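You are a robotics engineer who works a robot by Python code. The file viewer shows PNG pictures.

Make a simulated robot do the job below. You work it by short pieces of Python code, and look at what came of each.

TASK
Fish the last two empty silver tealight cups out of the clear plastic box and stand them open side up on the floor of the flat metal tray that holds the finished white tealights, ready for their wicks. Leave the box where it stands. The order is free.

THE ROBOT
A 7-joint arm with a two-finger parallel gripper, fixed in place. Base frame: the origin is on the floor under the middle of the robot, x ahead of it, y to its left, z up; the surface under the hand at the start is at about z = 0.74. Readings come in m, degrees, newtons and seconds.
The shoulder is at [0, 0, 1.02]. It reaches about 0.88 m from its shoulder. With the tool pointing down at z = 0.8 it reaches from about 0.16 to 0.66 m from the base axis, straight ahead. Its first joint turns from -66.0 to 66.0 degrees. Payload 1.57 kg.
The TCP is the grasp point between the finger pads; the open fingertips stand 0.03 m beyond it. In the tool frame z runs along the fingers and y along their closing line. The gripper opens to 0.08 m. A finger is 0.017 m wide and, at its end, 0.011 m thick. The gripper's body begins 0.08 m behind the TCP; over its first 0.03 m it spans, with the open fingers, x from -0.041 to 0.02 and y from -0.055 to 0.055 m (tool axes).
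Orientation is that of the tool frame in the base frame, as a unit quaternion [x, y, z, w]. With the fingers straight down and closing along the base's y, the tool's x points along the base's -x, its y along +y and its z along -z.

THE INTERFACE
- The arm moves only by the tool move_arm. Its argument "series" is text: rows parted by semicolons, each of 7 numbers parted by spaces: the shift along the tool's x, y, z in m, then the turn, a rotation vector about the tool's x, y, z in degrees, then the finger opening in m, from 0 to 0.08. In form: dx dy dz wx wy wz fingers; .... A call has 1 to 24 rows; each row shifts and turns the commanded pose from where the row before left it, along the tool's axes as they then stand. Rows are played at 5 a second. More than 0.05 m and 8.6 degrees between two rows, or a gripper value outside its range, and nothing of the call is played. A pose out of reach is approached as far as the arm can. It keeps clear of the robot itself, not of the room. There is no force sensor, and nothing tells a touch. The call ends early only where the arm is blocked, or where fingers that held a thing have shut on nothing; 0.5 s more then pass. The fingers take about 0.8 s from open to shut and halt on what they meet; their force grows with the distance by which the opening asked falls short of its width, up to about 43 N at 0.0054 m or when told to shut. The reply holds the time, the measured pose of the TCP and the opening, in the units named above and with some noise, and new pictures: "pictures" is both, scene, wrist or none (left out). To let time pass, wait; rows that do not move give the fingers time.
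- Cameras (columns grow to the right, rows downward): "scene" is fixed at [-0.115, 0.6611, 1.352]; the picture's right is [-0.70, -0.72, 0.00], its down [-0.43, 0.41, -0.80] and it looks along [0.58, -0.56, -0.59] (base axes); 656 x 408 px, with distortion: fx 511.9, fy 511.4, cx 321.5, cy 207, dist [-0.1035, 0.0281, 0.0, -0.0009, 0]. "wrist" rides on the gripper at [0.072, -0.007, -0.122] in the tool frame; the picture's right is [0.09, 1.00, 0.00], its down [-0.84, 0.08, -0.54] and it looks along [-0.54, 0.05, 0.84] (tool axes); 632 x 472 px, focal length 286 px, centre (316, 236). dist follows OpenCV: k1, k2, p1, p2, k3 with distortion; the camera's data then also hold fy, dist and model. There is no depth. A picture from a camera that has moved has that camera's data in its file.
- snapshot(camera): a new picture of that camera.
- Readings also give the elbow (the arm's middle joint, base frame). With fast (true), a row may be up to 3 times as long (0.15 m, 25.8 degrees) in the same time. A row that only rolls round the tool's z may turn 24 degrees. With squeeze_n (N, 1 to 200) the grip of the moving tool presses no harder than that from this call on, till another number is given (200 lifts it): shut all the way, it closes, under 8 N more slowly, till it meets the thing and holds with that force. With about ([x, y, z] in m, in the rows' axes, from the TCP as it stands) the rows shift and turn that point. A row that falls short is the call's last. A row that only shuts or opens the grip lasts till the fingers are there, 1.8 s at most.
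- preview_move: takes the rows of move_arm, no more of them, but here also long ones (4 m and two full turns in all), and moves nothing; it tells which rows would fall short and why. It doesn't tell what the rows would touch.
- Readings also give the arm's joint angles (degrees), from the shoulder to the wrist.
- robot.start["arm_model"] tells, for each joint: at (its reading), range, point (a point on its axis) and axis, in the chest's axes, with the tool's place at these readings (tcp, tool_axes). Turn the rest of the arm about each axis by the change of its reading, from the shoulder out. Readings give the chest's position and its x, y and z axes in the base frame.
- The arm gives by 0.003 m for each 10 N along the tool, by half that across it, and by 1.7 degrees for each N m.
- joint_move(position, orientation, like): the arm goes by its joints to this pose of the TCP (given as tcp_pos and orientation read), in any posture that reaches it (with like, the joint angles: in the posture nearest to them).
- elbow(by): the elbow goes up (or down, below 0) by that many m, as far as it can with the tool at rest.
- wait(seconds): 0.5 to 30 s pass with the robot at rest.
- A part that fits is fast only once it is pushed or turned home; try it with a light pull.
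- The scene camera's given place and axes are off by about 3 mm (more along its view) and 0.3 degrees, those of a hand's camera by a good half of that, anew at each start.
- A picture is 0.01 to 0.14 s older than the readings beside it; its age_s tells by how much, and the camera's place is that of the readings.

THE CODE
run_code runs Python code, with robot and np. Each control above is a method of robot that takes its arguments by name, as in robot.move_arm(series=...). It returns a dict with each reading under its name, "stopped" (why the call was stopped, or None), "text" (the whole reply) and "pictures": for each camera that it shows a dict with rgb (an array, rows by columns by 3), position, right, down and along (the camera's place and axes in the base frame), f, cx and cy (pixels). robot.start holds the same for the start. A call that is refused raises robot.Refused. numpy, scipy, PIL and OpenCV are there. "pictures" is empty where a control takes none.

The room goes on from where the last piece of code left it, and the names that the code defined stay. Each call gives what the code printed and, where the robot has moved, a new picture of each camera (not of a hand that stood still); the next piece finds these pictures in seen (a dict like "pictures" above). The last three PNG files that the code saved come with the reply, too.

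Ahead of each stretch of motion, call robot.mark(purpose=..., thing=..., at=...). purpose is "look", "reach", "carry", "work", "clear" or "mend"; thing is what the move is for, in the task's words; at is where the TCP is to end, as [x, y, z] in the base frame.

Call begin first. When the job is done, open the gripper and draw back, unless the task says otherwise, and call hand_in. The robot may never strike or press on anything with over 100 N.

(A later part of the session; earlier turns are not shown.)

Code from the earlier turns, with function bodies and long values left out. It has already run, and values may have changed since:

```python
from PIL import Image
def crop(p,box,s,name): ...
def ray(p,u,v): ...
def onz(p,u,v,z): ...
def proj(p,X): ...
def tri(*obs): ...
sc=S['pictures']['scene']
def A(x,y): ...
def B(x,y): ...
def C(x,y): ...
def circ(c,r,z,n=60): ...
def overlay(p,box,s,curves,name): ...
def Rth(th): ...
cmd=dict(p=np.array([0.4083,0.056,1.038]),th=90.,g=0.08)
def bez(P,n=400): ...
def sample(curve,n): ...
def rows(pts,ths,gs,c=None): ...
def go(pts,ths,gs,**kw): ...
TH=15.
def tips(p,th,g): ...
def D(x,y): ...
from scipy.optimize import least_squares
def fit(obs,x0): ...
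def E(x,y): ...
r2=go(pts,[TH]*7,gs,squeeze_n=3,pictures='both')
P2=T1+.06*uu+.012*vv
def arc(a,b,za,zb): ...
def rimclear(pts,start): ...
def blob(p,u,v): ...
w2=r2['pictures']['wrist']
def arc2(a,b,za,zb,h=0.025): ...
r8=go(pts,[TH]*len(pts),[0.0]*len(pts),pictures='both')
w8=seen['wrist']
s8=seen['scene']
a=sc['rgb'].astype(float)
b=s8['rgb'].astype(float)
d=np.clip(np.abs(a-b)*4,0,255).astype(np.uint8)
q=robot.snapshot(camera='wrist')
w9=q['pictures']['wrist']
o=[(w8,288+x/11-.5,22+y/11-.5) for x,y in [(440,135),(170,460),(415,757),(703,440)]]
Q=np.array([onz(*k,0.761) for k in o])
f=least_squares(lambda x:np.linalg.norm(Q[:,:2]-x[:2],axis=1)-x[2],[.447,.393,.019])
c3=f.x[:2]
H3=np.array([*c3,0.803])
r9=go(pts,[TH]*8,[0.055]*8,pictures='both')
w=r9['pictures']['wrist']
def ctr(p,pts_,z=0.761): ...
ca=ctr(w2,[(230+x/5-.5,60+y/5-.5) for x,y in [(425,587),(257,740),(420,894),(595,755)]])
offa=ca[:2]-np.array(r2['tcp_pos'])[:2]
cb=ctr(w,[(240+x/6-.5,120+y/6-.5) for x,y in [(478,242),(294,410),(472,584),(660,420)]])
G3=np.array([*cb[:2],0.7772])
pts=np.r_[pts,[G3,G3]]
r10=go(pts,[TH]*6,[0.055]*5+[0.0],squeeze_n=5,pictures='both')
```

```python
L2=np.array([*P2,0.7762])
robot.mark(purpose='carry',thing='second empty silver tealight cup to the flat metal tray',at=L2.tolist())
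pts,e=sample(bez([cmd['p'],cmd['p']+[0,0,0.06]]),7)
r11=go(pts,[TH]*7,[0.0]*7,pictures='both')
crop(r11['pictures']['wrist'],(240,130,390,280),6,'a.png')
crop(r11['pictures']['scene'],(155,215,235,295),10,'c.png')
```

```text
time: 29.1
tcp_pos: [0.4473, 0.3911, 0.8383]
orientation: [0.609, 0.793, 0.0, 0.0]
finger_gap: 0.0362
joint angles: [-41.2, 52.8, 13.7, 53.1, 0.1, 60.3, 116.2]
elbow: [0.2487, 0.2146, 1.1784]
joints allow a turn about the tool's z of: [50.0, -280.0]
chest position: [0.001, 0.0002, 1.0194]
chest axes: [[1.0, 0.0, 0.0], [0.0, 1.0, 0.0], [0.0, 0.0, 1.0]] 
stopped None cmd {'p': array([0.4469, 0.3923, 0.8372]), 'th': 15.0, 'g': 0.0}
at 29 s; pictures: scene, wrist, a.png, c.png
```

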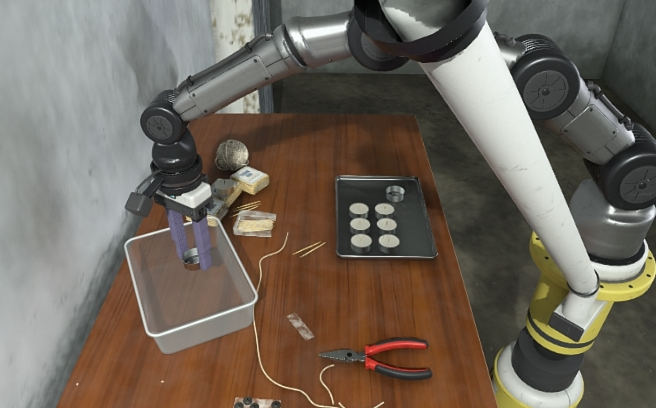

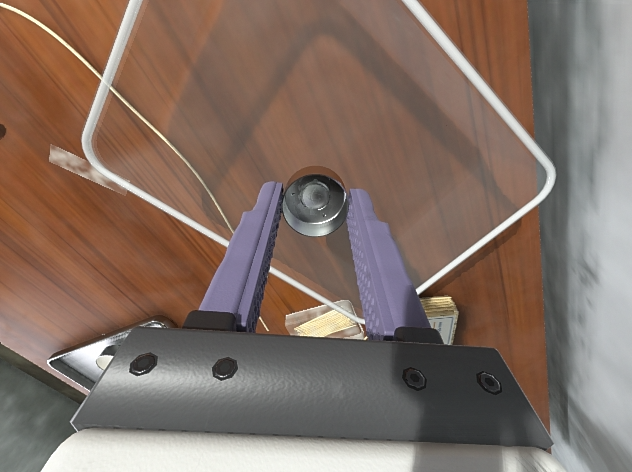

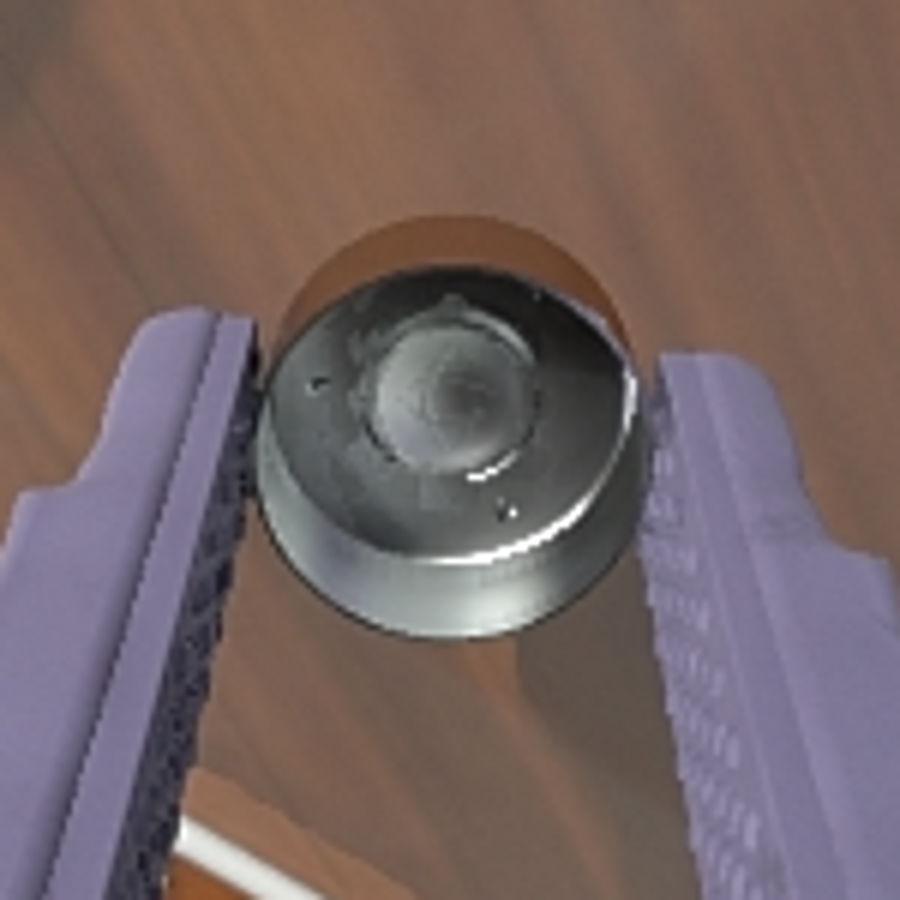

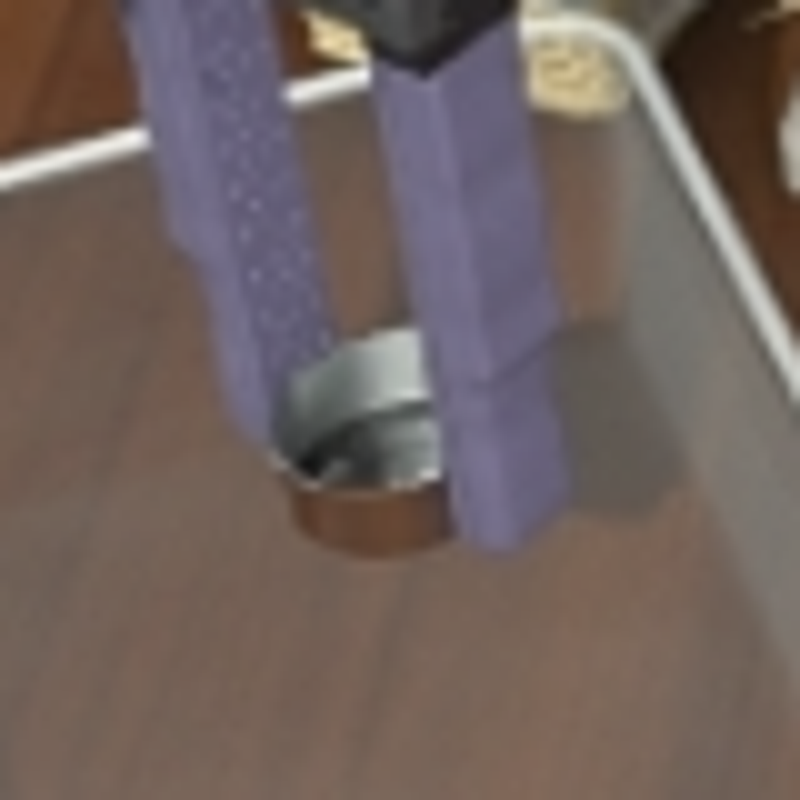

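```python
a=cmd['p'];up=np.array([0,0,.025])
cv=np.r_[bez([a,[a[0],a[1],.895],[a[0],a[1]-.05,.905],[L2[0],L2[1],.87],L2+up])[:-1],bez([L2+up,L2])]
pts,e=sample(cv,23)
cl=rimclear(pts,cmd['p']); st=np.linalg.norm(np.diff(pts,axis=0),axis=1).max()
print(cl,st)
assert cl>0.02 and st<0.05
r12=go(pts,[TH]*len(pts),[0.0]*len(pts),pictures='both')
crop(r12['pictures']['wrist'],(240,130,390,280),6,'b.png')
crop(r12['pictures']['scene'],(330,165,420,255),10,'c.png')
```

```text
0.03194183200907752 0.03163526564810631
time: 33.9
tcp_pos: [0.4431, 0.0027, 0.7775]
orientation: [0.608, 0.794, 0.0, 0.0]
finger_gap: 0.0363
joint angles: [-0.4, 30.2, 33.9, 85.7, 0.1, 30.2, 75.3]
elbow: [0.2709, -0.0008, 1.2318]
joints allow a turn about the tool's z of: [90.0, -240.0]
chest position: [0.001, 0.0002, 1.0194]
chest axes: [[1.0, 0.0, 0.0], [0.0, 1.0, 0.0], [0.0, 0.0, 1.0]] 
stopped None cmd {'p': array([0.442 , 0.002 , 0.7762]), 'th': 15.0, 'g': 0.0}
at 34 s; pictures: scene, wrist, b.png, c.png
```

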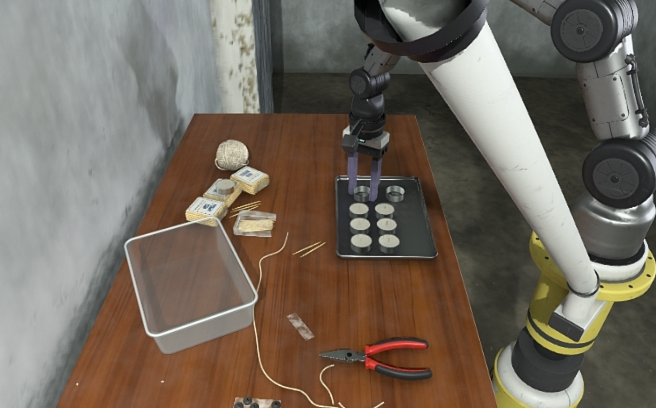

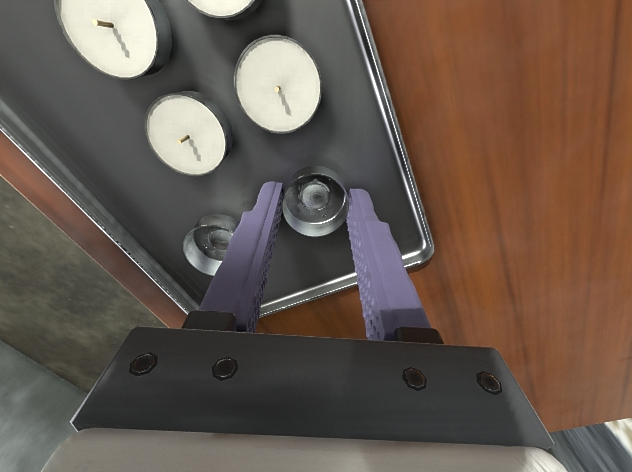

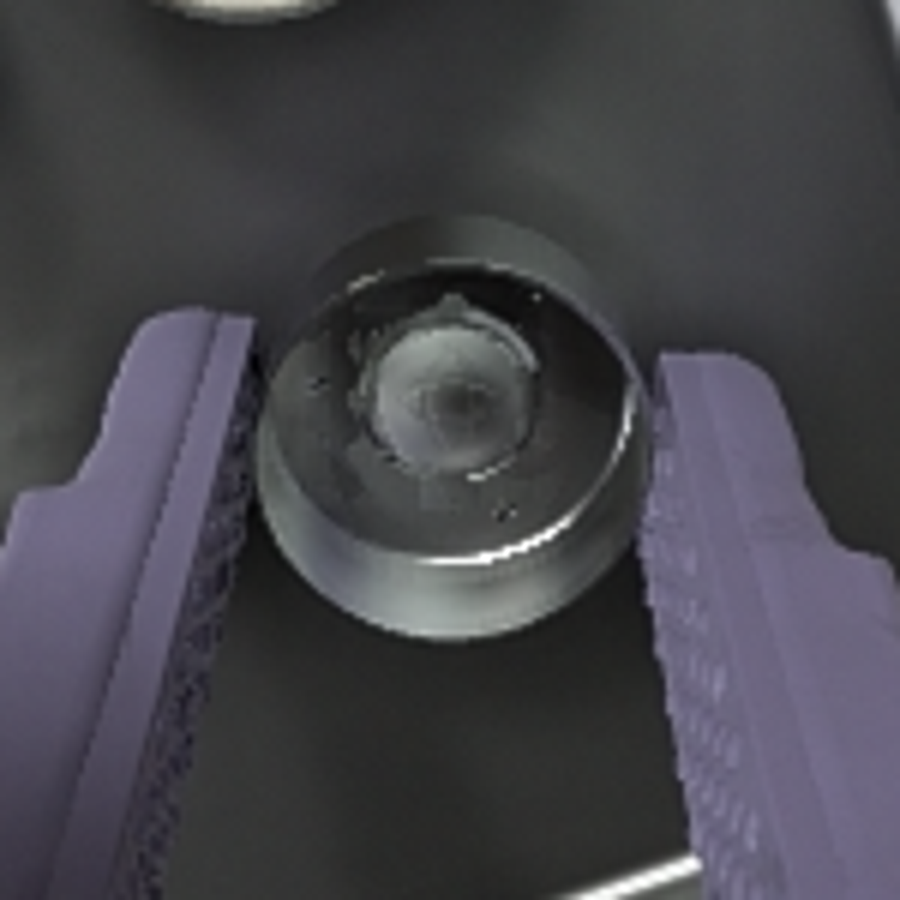

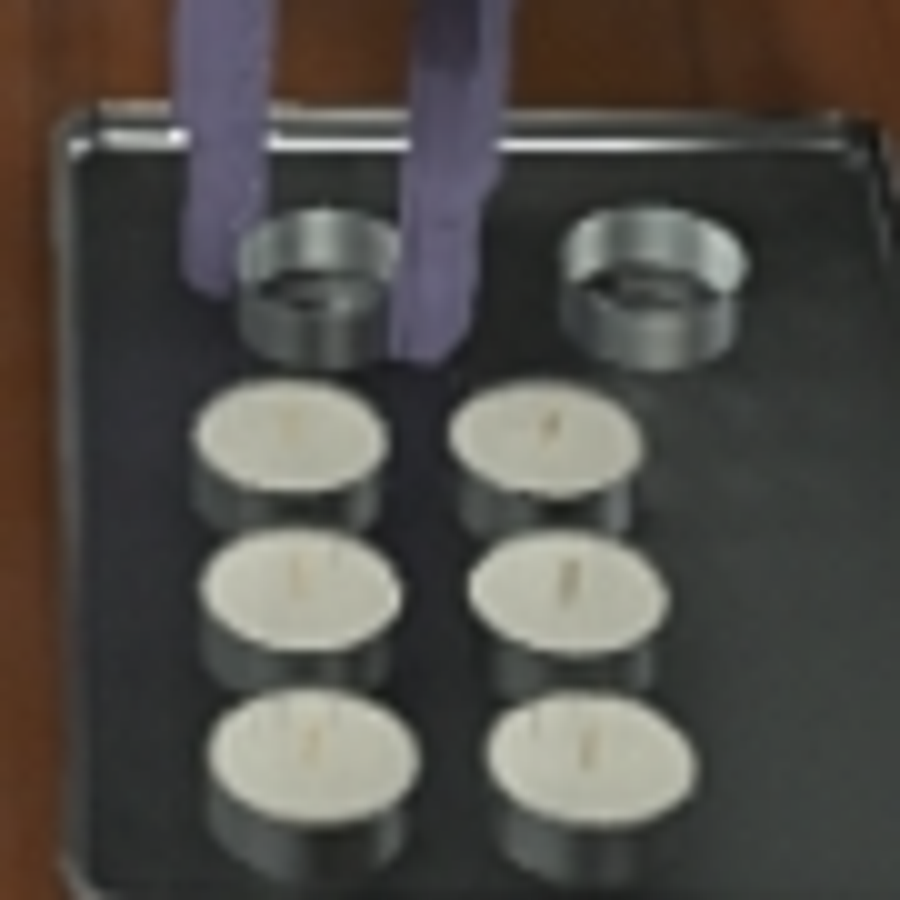

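```python
U=L2+[0,0,0.14]
robot.mark(purpose='clear',thing='second empty silver tealight cup on the tray',at=U.tolist())
r13=go([L2],[TH],[0.052],pictures='wrist')
assert r13['finger_gap']>0.048
pts,e=sample(bez([L2,U]),8)
gs=[0.052+0.028*np.clip((p[2]-L2[2]-0.04)/0.07,0,1) for p in pts]
r14=go(pts,[TH]*8,gs,pictures='both')
crop(r13['pictures']['wrist'],(240,130,390,280),6,'a.png')
crop(r14['pictures']['wrist'],(200,50,400,210),5,'b.png')
crop(r14['pictures']['scene'],(325,160,445,265),8,'c.png')
```

```text
time: 34.5
tcp_pos: [0.4431, 0.0027, 0.7772]
orientation: [0.608, 0.794, 0.0, 0.0]
finger_gap: 0.0526
joint angles: [-0.4, 30.3, 33.9, 85.6, 0.1, 30.2, 75.3]
elbow: [0.2709, -0.0008, 1.2318]
joints allow a turn about the tool's z of: [90.0, -240.0]
chest position: [0.001, 0.0002, 1.0194]
chest axes: [[1.0, 0.0, 0.0], [0.0, 1.0, 0.0], [0.0, 0.0, 1.0]] 
stopped None cmd {'p': array([0.442 , 0.002 , 0.7762]), 'th': 15.0, 'g': 0.052}
time: 36.5
tcp_pos: [0.4428, 0.0015, 0.9169]
orientation: [0.609, 0.794, 0.002, 0.001]
finger_gap: 0.0795
joint angles: [-0.2, 18.1, 25.8, 87.9, 0.1, 48.0, 75.1]
elbow: [0.2041, 0.0005, 1.3091]
joints allow a turn about the tool's z of: [90.0, -240.0]
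chest position: [0.001, 0.0002, 1.0194]
chest axes: [[1.0, 0.0, 0.0], [0.0, 1.0, 0.0], [0.0, 0.0, 1.0]] 
stopped None cmd {'p': array([0.442 , 0.002 , 0.9162]), 'th': 15.0, 'g': 0.08}
at 37 s; pictures: scene, wrist, a.png, b.png, c.png
```

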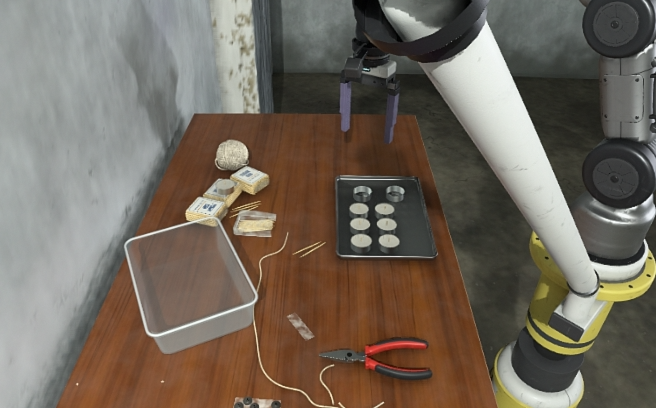

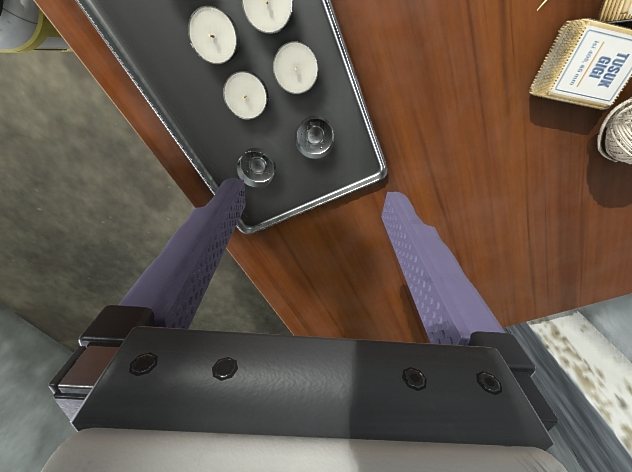

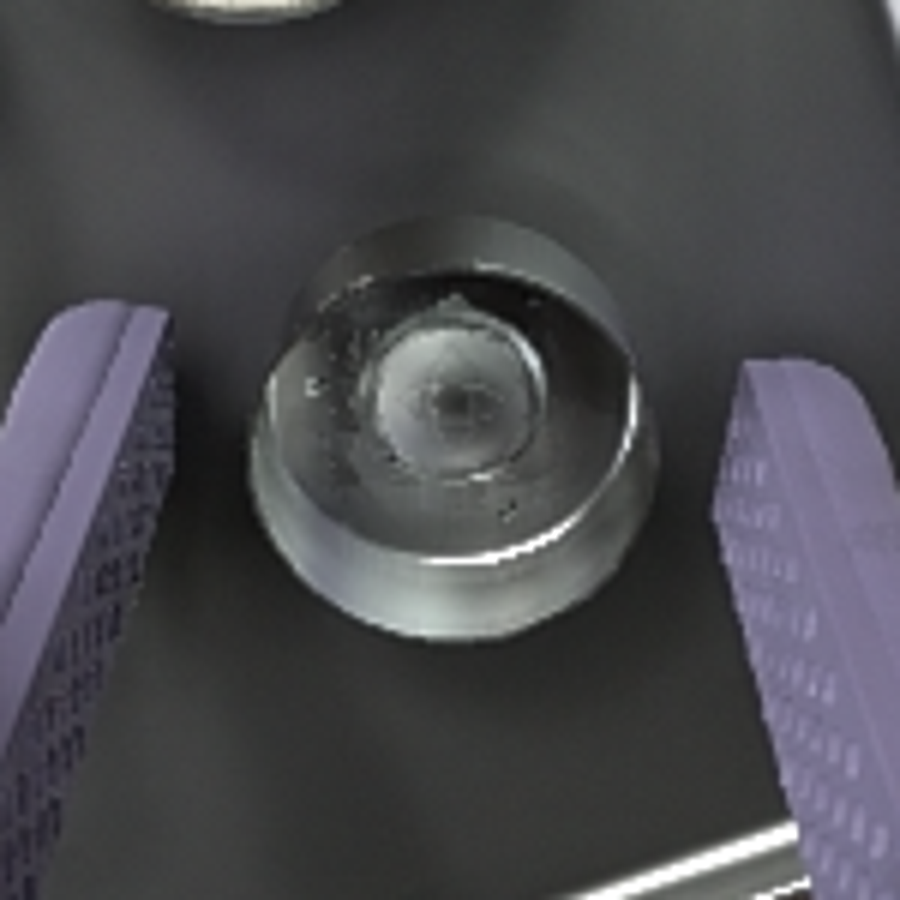

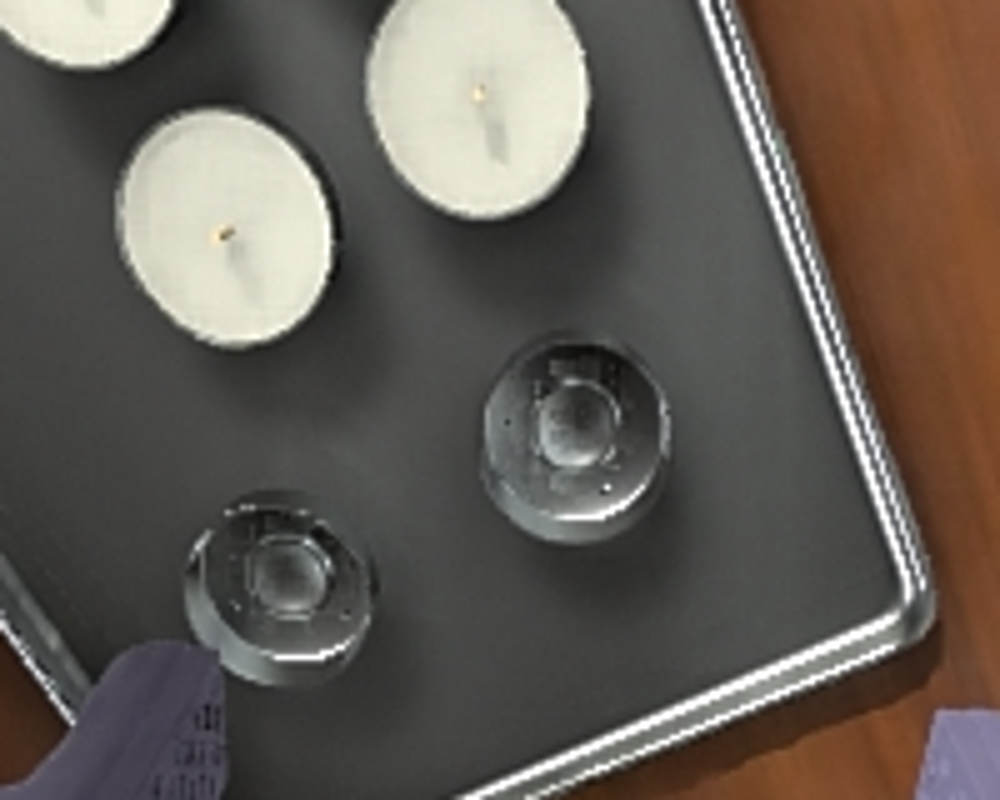

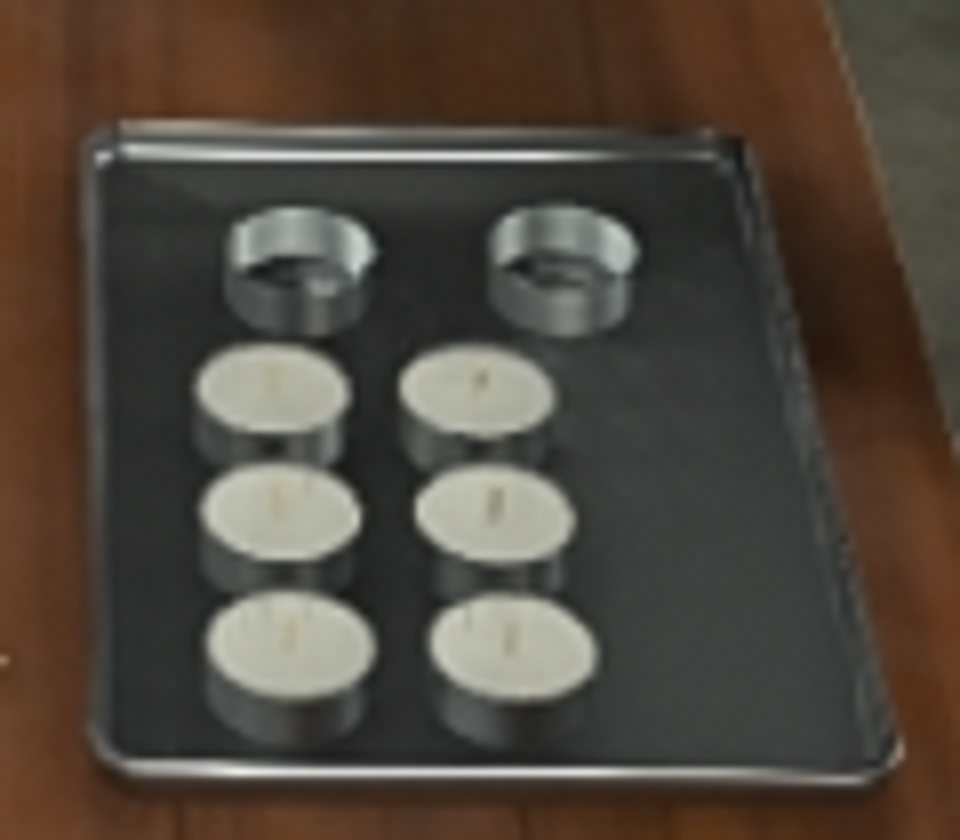

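Request:
hand_in()

```text
Handed in.
```

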